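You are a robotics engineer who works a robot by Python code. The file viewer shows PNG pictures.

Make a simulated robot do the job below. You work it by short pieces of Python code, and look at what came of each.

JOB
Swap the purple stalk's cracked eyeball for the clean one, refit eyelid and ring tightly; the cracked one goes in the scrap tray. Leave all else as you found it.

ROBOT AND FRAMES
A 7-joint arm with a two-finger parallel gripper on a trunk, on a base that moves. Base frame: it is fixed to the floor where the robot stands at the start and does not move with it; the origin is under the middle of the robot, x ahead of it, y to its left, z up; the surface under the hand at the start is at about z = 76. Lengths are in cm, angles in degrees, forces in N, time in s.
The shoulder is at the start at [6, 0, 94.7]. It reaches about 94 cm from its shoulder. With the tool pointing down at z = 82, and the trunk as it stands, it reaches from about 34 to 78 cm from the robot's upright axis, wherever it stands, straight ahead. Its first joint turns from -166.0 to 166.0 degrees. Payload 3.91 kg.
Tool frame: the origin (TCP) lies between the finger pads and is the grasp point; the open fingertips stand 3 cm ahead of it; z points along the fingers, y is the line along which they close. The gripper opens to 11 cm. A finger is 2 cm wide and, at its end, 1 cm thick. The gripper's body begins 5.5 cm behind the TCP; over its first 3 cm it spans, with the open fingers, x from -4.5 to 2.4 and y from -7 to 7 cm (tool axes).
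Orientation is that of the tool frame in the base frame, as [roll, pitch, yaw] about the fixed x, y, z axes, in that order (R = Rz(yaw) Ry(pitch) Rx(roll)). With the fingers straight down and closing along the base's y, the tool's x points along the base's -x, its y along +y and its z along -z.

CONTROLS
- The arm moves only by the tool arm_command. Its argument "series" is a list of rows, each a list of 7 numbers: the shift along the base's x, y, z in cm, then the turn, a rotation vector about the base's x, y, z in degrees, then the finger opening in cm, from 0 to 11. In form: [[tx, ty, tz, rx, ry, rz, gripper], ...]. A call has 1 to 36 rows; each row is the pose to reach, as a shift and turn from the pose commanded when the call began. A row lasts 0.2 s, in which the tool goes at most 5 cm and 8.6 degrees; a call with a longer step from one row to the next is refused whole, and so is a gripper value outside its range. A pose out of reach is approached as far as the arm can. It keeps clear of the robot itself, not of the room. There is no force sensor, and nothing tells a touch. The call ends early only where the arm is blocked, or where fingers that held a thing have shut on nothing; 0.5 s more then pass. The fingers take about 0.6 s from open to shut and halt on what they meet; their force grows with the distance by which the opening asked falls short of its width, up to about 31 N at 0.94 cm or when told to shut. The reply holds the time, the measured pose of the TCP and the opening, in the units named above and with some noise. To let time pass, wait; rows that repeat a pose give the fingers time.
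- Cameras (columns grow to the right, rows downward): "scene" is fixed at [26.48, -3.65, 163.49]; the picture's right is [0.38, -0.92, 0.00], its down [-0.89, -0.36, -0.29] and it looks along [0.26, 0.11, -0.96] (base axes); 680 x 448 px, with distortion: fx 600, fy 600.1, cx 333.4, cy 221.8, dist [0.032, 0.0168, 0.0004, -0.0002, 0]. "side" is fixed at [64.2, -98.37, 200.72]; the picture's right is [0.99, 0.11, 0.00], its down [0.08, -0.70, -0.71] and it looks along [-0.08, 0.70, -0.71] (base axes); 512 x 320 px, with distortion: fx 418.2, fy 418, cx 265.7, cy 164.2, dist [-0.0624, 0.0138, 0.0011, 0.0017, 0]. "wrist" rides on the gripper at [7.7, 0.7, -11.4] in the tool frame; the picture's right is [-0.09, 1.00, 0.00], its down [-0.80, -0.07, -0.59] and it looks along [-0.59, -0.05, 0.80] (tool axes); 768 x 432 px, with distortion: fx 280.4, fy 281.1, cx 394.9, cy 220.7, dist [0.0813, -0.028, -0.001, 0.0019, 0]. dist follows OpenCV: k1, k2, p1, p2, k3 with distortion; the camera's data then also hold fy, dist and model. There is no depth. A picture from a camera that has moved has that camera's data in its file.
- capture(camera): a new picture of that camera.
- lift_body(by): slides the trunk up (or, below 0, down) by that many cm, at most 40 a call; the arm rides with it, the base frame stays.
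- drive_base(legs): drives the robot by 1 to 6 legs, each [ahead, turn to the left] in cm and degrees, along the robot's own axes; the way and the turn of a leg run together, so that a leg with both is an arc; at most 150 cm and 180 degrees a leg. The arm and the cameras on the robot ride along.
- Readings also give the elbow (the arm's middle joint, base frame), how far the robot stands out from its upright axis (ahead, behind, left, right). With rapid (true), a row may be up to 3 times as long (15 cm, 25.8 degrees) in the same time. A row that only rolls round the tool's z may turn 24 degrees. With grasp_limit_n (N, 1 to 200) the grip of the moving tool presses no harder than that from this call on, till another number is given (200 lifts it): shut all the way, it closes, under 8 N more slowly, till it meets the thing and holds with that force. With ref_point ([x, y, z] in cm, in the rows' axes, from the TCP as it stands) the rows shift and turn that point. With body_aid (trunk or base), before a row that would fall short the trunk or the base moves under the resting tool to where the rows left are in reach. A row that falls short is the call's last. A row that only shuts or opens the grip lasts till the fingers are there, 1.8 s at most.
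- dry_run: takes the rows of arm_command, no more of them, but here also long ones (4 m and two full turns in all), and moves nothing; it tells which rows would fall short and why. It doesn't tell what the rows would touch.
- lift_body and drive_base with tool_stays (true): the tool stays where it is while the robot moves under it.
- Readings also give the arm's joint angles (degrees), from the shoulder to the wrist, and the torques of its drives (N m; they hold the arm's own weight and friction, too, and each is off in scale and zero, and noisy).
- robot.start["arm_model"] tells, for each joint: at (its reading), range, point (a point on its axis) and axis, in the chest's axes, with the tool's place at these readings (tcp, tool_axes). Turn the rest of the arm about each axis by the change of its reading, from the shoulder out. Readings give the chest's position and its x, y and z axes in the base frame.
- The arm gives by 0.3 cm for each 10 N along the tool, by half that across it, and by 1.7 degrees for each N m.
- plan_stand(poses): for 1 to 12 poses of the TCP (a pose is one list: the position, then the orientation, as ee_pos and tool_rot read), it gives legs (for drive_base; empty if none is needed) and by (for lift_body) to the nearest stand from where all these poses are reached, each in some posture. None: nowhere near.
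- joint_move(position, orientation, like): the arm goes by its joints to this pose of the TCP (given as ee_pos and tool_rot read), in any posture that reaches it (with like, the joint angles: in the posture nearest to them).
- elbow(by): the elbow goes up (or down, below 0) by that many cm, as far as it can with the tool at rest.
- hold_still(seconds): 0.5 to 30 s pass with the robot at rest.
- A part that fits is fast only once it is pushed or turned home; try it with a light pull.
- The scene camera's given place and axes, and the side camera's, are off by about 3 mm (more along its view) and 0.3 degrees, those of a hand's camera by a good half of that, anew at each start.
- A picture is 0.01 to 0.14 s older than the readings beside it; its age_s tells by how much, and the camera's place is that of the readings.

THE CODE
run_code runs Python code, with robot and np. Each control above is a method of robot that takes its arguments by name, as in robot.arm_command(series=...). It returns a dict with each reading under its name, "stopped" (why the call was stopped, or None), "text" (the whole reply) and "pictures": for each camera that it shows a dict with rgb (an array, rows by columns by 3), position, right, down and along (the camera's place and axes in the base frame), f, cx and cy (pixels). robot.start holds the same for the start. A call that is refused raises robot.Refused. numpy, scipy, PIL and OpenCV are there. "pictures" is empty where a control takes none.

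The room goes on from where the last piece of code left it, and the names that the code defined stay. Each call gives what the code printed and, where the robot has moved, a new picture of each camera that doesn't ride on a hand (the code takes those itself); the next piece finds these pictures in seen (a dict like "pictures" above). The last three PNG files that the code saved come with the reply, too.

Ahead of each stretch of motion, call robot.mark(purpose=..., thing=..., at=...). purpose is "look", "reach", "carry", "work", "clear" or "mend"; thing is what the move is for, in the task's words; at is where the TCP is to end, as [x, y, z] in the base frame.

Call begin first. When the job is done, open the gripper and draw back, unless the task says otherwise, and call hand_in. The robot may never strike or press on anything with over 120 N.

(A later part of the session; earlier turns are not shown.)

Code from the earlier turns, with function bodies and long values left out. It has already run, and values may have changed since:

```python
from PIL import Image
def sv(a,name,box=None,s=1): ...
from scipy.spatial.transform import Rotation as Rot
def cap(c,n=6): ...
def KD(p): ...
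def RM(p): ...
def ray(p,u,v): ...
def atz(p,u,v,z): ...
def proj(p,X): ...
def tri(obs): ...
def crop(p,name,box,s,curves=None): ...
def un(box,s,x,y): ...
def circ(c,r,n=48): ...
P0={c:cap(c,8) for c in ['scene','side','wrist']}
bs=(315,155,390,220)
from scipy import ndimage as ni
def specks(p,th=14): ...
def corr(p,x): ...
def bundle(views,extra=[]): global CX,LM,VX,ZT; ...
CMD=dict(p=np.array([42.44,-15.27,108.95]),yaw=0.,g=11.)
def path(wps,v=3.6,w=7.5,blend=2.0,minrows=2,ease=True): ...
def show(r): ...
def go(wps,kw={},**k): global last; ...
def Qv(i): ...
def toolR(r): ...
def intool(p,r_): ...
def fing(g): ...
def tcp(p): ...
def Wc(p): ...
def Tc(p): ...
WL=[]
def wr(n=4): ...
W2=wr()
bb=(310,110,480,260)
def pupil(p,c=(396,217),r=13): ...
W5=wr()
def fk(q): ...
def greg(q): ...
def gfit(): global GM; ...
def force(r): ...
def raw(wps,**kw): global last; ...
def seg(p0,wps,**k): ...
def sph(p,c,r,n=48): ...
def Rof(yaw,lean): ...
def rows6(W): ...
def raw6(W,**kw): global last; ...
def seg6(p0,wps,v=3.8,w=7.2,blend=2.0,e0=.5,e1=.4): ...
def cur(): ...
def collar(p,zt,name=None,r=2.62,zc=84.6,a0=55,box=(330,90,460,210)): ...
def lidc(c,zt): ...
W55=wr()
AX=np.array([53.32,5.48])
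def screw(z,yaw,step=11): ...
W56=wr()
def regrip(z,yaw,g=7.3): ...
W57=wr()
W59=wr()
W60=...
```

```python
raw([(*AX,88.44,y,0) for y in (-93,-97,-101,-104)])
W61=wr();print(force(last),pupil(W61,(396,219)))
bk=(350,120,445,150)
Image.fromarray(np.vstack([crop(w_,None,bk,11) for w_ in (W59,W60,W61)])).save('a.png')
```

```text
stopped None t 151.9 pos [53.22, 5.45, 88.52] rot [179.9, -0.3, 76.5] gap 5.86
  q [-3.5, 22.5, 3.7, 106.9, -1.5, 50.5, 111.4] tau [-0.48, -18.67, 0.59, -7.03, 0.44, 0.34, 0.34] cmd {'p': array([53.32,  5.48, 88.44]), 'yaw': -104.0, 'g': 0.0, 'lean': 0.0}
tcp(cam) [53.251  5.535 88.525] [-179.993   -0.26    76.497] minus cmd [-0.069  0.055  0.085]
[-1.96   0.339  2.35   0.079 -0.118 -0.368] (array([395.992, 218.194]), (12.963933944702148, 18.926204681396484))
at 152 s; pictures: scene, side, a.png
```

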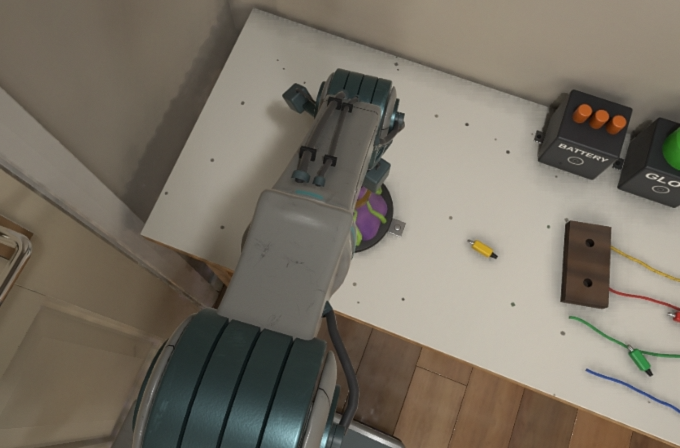

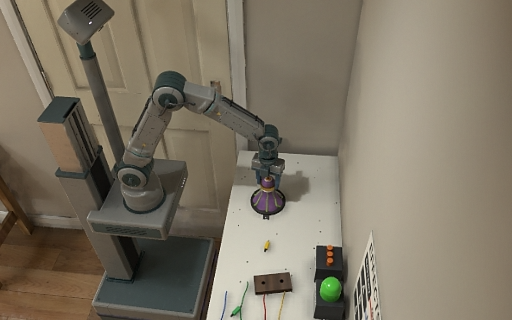

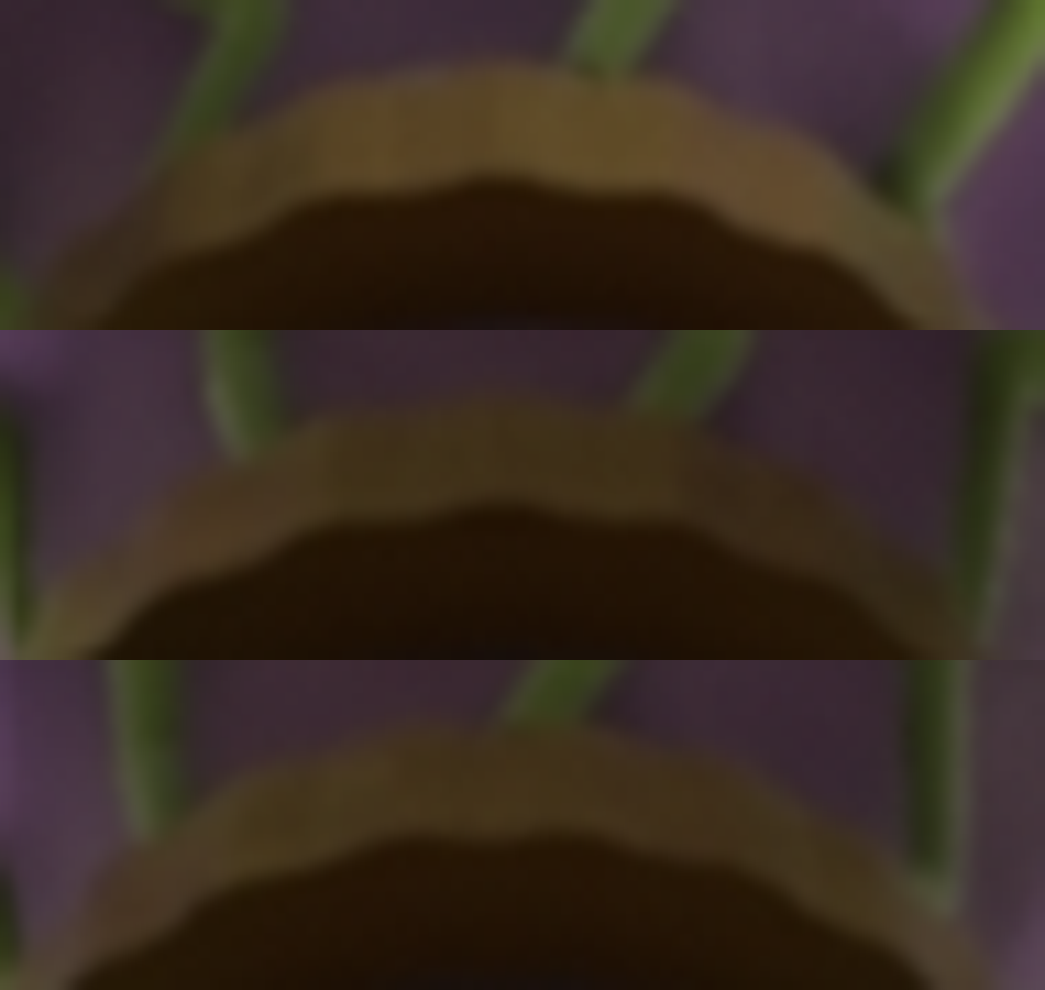

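```python
def knurl(p,zt=1.52):
    q=Tc(p);g=p['rgb'].astype(float)[...,1];an=np.radians(np.linspace(-34,34,137));rs=[]
    rr=np.arange(2.7,3.2,.004)
    for a in an:
        uv=proj(q,np.c_[.05+rr*np.cos(a),.02+rr*np.sin(a),np.full(len(rr),zt)])
        pr=ni.map_coordinates(g,uv.T[::-1],order=3);d=np.clip(np.gradient(pr),0,None)**3;rs.append((d*rr).sum()/d.sum())
    rs=np.array(rs);A=np.c_[np.ones_like(an),an,an**2,np.cos(24*an),np.sin(24*an)]
    x=np.linalg.lstsq(A,rs,rcond=None)[0];ph=np.degrees(np.arctan2(x[4],x[3]))/24
    yaw=Rot.from_matrix(tcp(p)[1]).as_euler('xyz',degrees=True)[2]
    return dict(tool=round(ph,1),world=round((yaw-ph)%15,1),amp=round(np.hypot(x[3],x[4]),3),res=round((A@x-rs).std(),3))
for nm,p in (('2',W2),('5',W5),('59',W59),('60',W60),('61',W61)): print(nm,knurl(p))
for y in (-107,-112):
    raw([(*AX,88.44,y,0)])
    p=wr();print(force(last),knurl(p))
W62=p
Image.fromarray(np.vstack([crop(w_,None,bk,11) for w_ in (W61,WL[-2][0],W62)])).save('a.png')
```

```text
2 {'tool': np.float64(6.7), 'world': np.float64(3.2), 'amp': np.float64(0.03), 'res': np.float64(0.007)}
5 {'tool': np.float64(-7.3), 'world': np.float64(7.2), 'amp': np.float64(0.022), 'res': np.float64(0.012)}
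59 {'tool': np.float64(4.3), 'world': np.float64(5.7), 'amp': np.float64(0.025), 'res': np.float64(0.005)}
60 {'tool': np.float64(4.7), 'world': np.float64(10.9), 'amp': np.float64(0.023), 'res': np.float64(0.005)}
61 {'tool': np.float64(-4.0), 'world': np.float64(5.5), 'amp': np.float64(0.023), 'res': np.float64(0.007)}
stopped None t 152.4 pos [53.23, 5.44, 88.55] rot [-180.0, -0.2, 73.1] gap 5.85
  q [-4.2, 22.5, 3.0, 106.8, -1.2, 50.7, 114.4] tau [-0.79, -18.46, 0.94, -6.74, 0.29, 0.66, 0.21] cmd {'p': array([53.32,  5.48, 88.44]), 'yaw': -107.0, 'g': 0.0, 'lean': 0.0}
tcp(cam) [53.309  5.541 88.593] [-179.893   -0.21    73.316] minus cmd [-0.011  0.061  0.153]
[-2.823  0.645  2.474 -0.058 -0.033 -0.233] {'tool': np.float64(-7.3), 'world': np.float64(5.6), 'amp': np.float64(0.022), 'res': np.float64(0.007)}
stopped None t 153.0 pos [53.22, 5.44, 88.55] rot [-180.0, -0.2, 69.3] gap 5.81
  q [-4.9, 22.5, 2.1, 106.8, -0.8, 50.7, 118.0] tau [-0.44, -17.49, 0.25, -6.61, 0.32, -0.34, 0.7] cmd {'p': array([53.32,  5.48, 88.44]), 'yaw': -112.0, 'g': 0.0, 'lean': 0.0}
tcp(cam) [53.176  5.414 88.593] [-179.989   -0.205   69.316] minus cmd [-0.144 -0.066  0.153]
[-0.233  0.855 -1.513 -0.258 -0.38  -0.717] {'tool': np.float64(4.2), 'world': np.float64(5.1), 'amp': np.float64(0.023), 'res': np.float64(0.007)}
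at 153 s; pictures: scene, side, a.png
```

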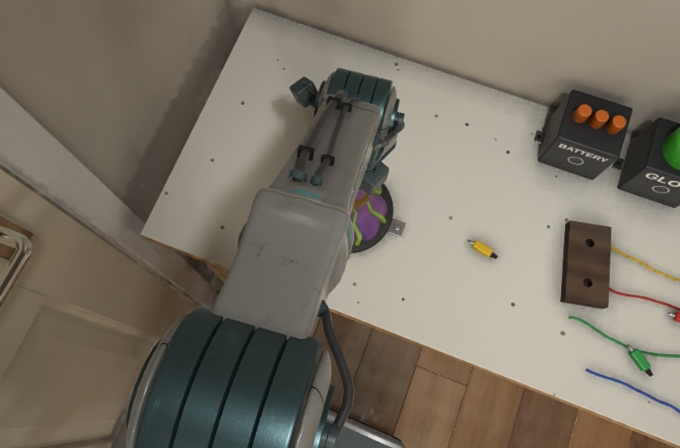

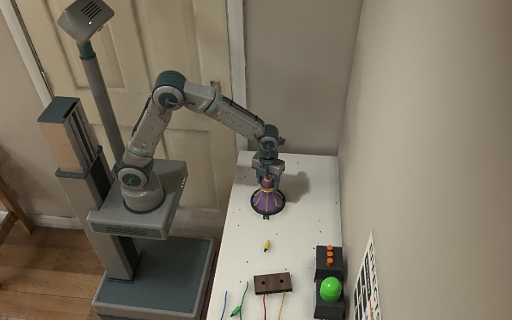

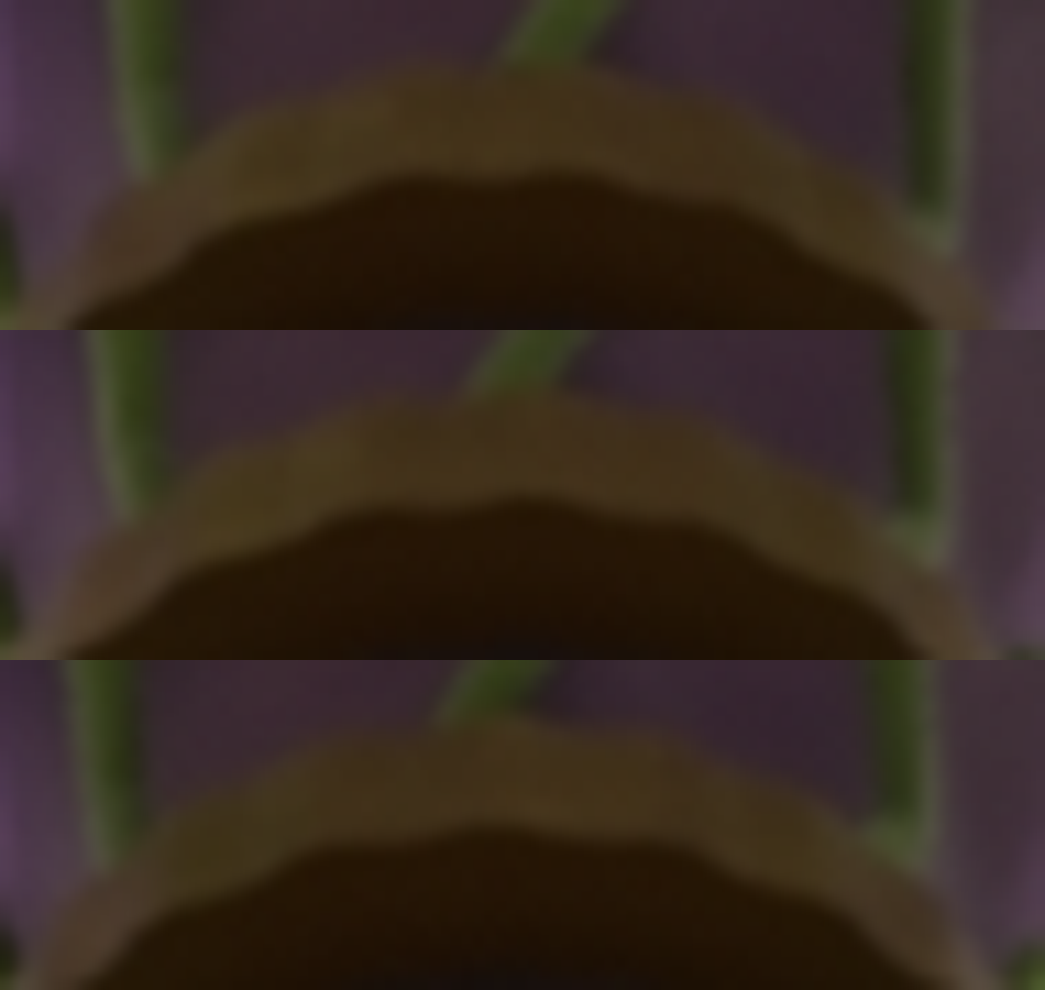

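```python
raw([(*AX,88.65,-111.3,0),(*AX,88.88,-111,0)])
W63=wr();print(force(last),knurl(W63),pupil(W62,(396,219)),pupil(W63,(396,219)))
crop(W63,'a.png',bb,6)
```

```text
stopped None t 153.9 pos [53.23, 5.45, 88.56] rot [-179.9, -0.2, 69.1] gap 5.81
  q [-4.9, 22.4, 2.0, 106.8, -0.7, 50.8, 118.2] tau [-0.9, -24.27, 0.61, -11.36, -0.11, -0.46, 0.19] cmd {'p': array([53.32,  5.48, 88.88]), 'yaw': -111.0, 'g': 0.0, 'lean': 0.0}
tcp(cam) [53.343  5.444 88.563] [-179.958   -0.203   69.169] minus cmd [ 0.023 -0.036 -0.317]
[ 0.825  0.709 13.046 -0.335 -0.296 -0.206] {'tool': np.float64(4.1), 'world': np.float64(5.1), 'amp': np.float64(0.024), 'res': np.float64(0.007)} (array([395.556, 217.387]), (12.991534233093262, 19.728641510009766)) (array([395.516, 217.45 ]), (12.989619255065918, 19.67093849182129))
at 154 s; pictures: scene, side, a.png
```

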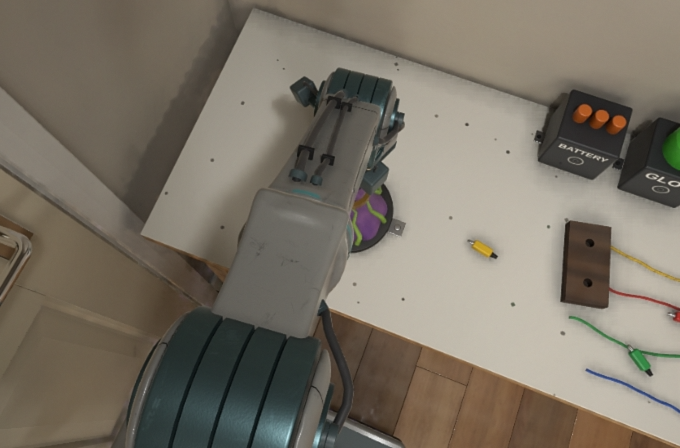

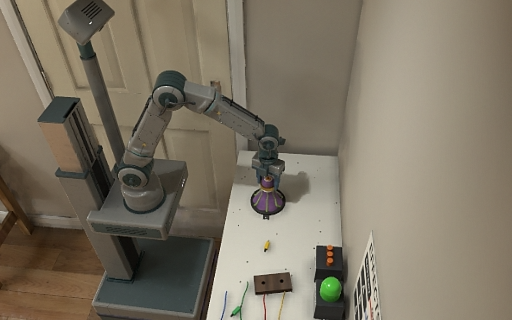

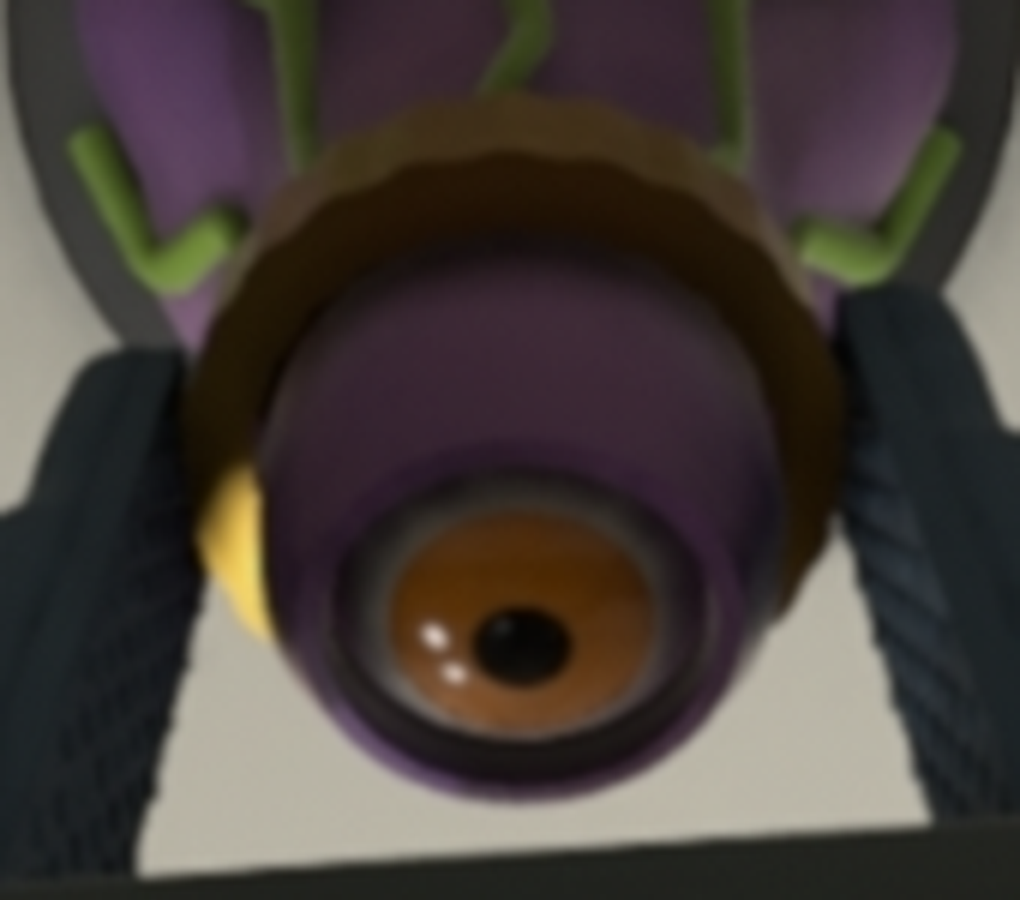

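```python
robot.mark(purpose='clear',thing='ring',at=[44,-15,107])
raw([(*AX,88.6,-111,0),(*AX,88.6,-111,8.5)])
W64=wr();print(knurl(W64))
raw6(seg6(cur(),[(*AX,96,-108,9.5,0),(44,-15,107,-55,11,0)],v=3.4))
SE=cap('scene',8);DE=cap('side',8);WE=wr(6)
Image.fromarray(np.vstack([np.hstack([crop(P0['scene'],None,bs,8),crop(SE,None,bs,8)]),np.hstack([crop(P0['side'],None,(255,172,280,196),24),crop(DE,None,(255,172,280,196),24)])])).save('a.png')
sv(WE['rgb'],'b.png',None,2)
Image.fromarray(np.hstack([crop(P0['side'],None,(210,200,350,320),5),crop(DE,None,(210,200,350,320),5)])).save('c.png')
for p in (P0['scene'],SE): print(p['rgb'][199:213,348:353].mean(1).round().astype(int).T)
```

```text
stopped None t 155.3 pos [53.18, 5.36, 88.67] rot [-179.9, -0.1, 69.1] gap 8.47
  q [-4.9, 22.4, 1.9, 106.7, -0.7, 50.9, 118.0] tau [-0.07, -17.08, 0.98, -7.31, 0.08, 0.03, -0.04] cmd {'p': array([53.32,  5.48, 88.6 ]), 'yaw': -111.0, 'g': 8.5, 'lean': 0.0}
tcp(cam) [53.21   5.389 88.688] [-179.977   -0.17    69.134] minus cmd [-0.11  -0.091  0.088]
{'tool': np.float64(3.5), 'world': np.float64(5.6), 'amp': np.float64(0.015), 'res': np.float64(0.011)}
stopped None t 157.9 pos [43.94, -15.09, 106.91] rot [-179.7, -0.3, 124.8] gap 10.98
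  q [17.0, 3.6, -4.8, 100.5, 0.2, 76.4, 33.3] tau [-0.7, -10.89, 0.88, -8.53, -0.07, 0.11, 0.01] cmd {'p': array([ 44., -15., 107.]), 'yaw': -55.0, 'g': 11.0, 'lean': 0.0}
tcp(cam) [ 44.036 -15.056 107.047] [-179.715   -0.125  124.851] minus cmd [ 0.036 -0.056  0.047]
[[ 82  78  80  93  99 101  99  91  82  80  85  92  90  90]
 [ 52  50  53  67  72  73  73  66  59  58  63  67  62  59]
 [ 84  71  56  47  36  32  32  30  29  37  57  79  88  92]]
[[ 83  80  82  94  99 100 100  92  83  80  87  92  90  90]
 [ 53  52  55  67  72  72  73  67  59  57  64  67  62  59]
 [ 84  73  57  46  35  31  33  31  29  37  58  80  88  92]]
at 158 s; pictures: scene, side, a.png, b.png, c.png
```

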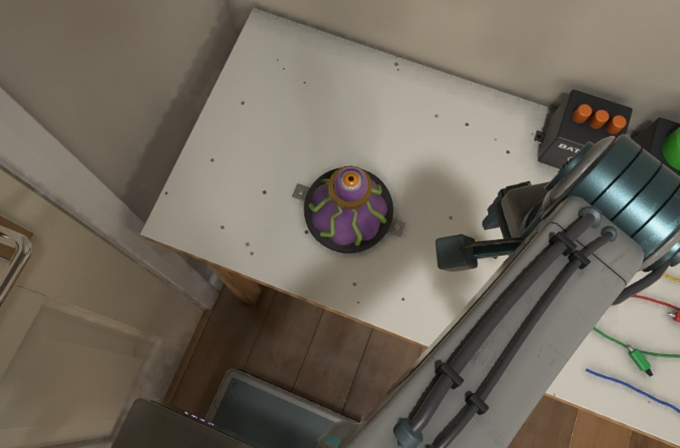

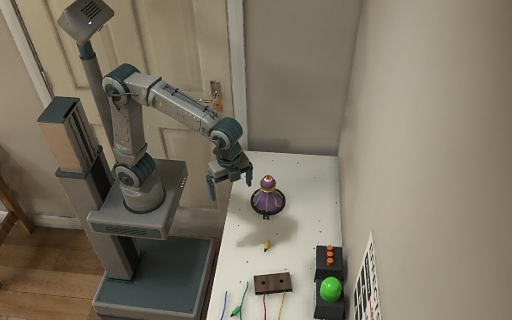

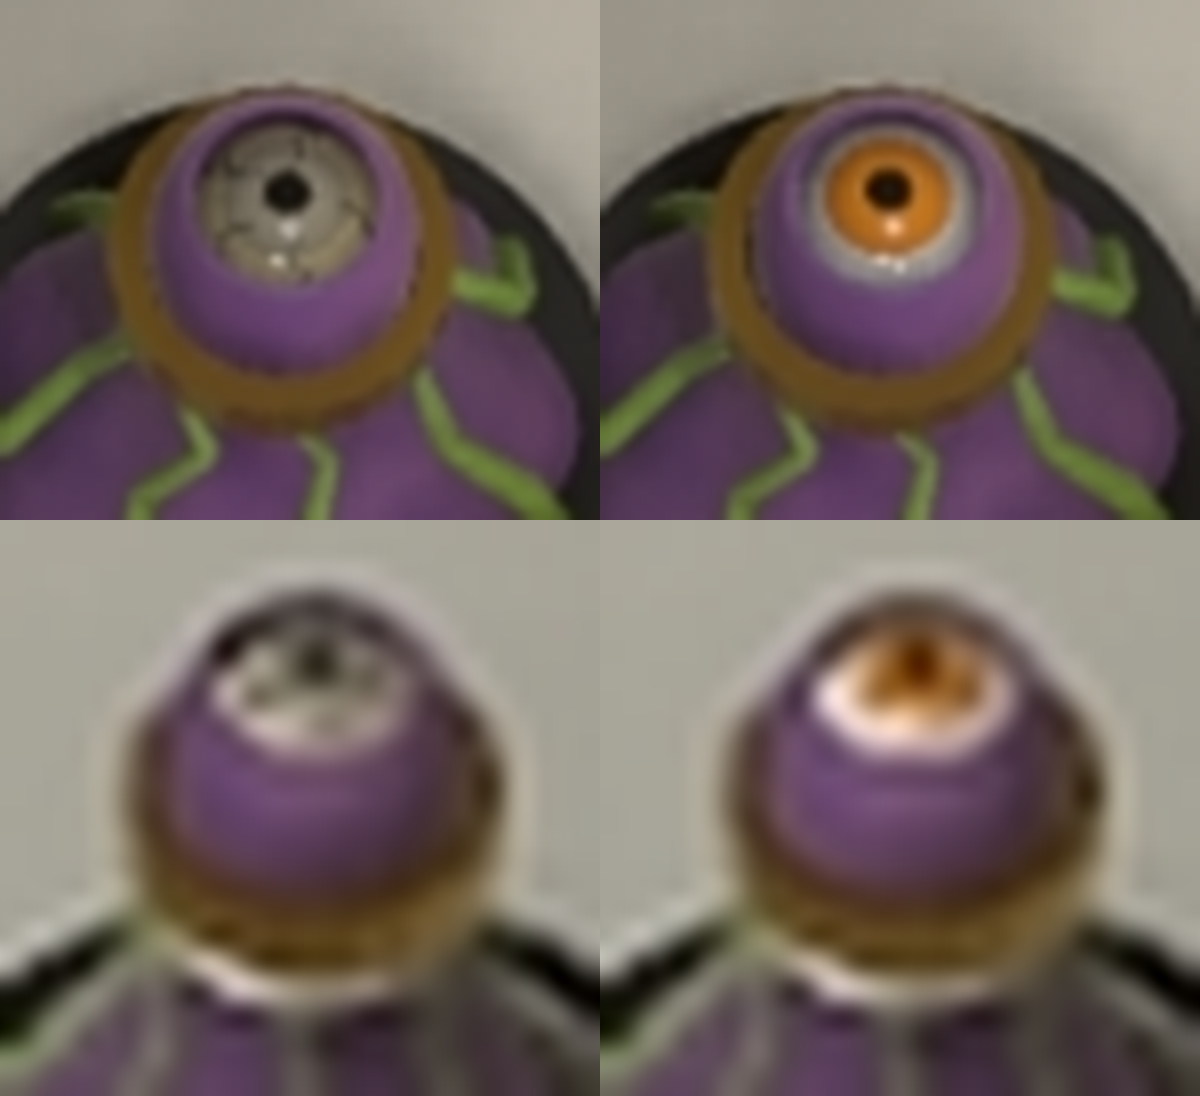

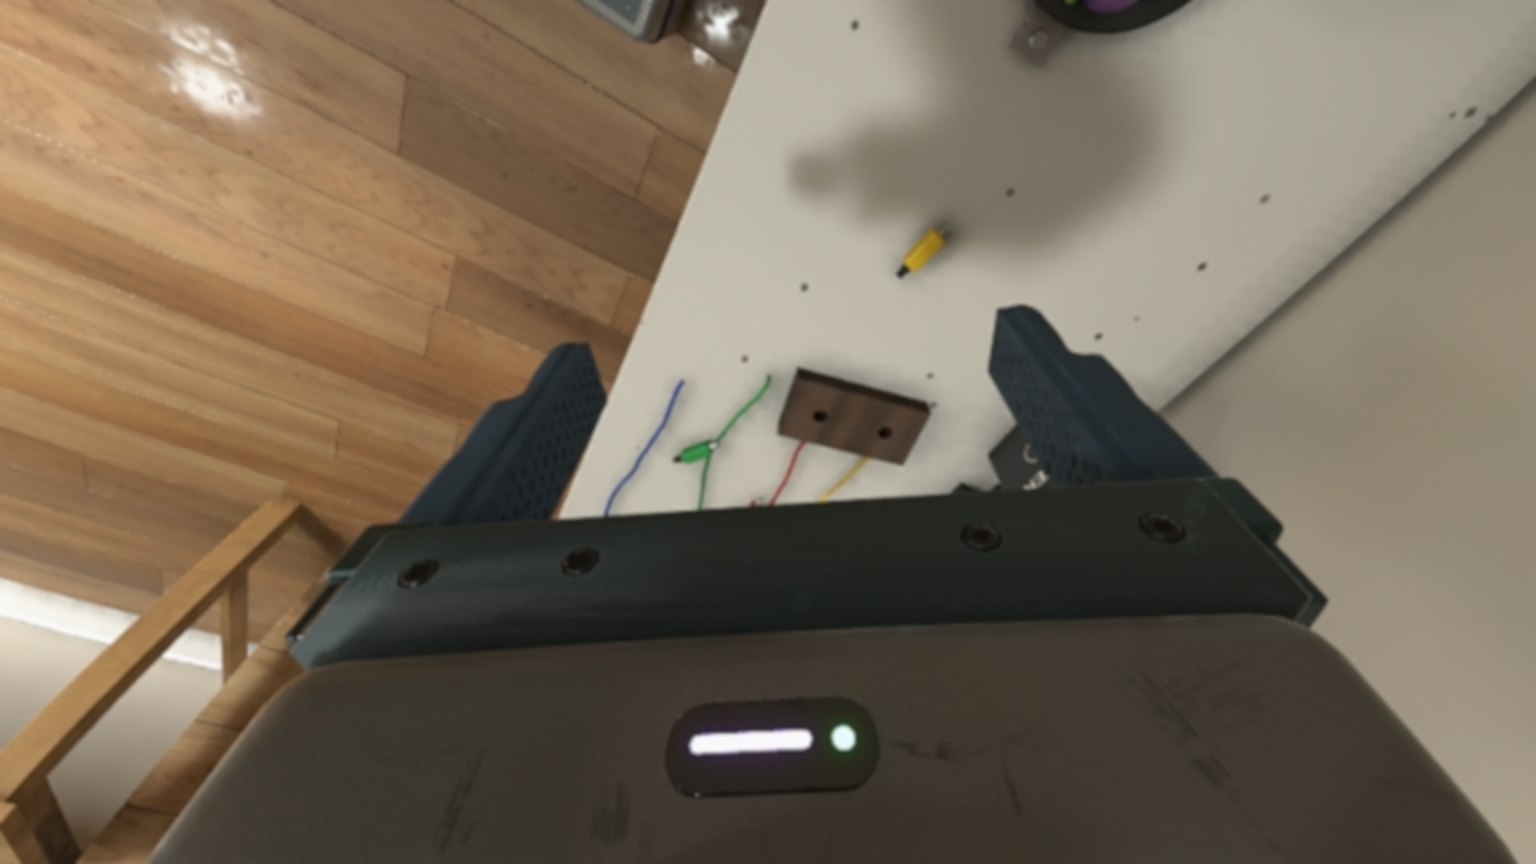

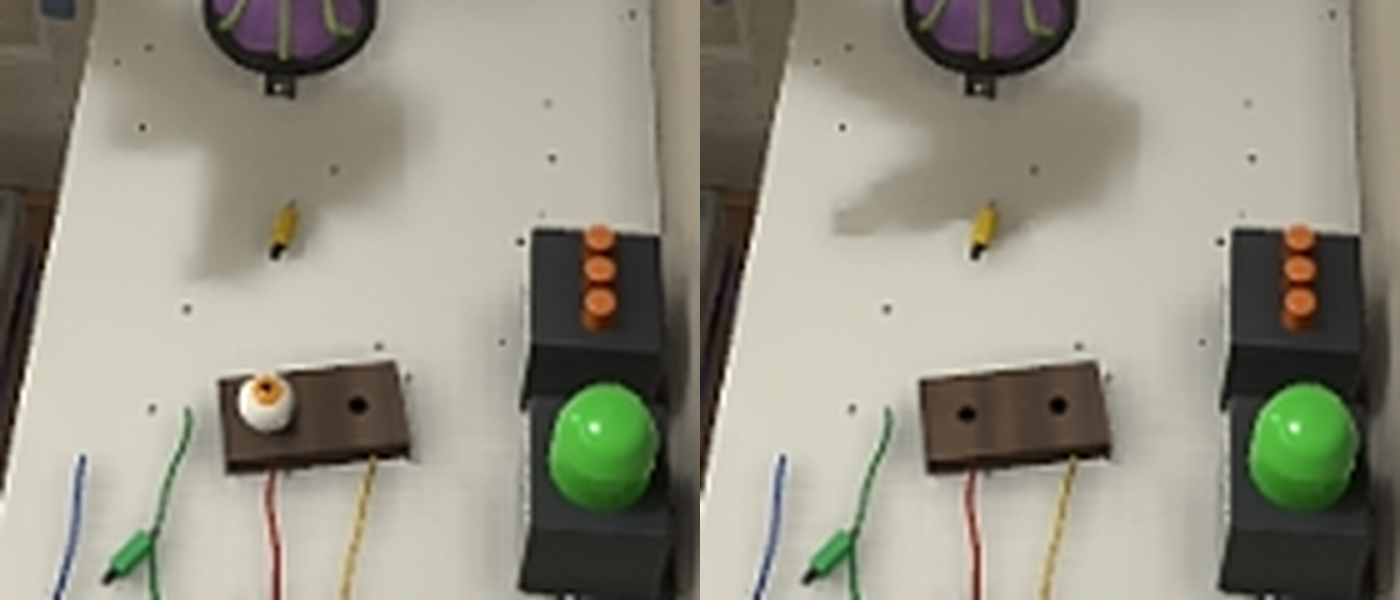

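Request:
hand_in()

```text
Handed in.
```

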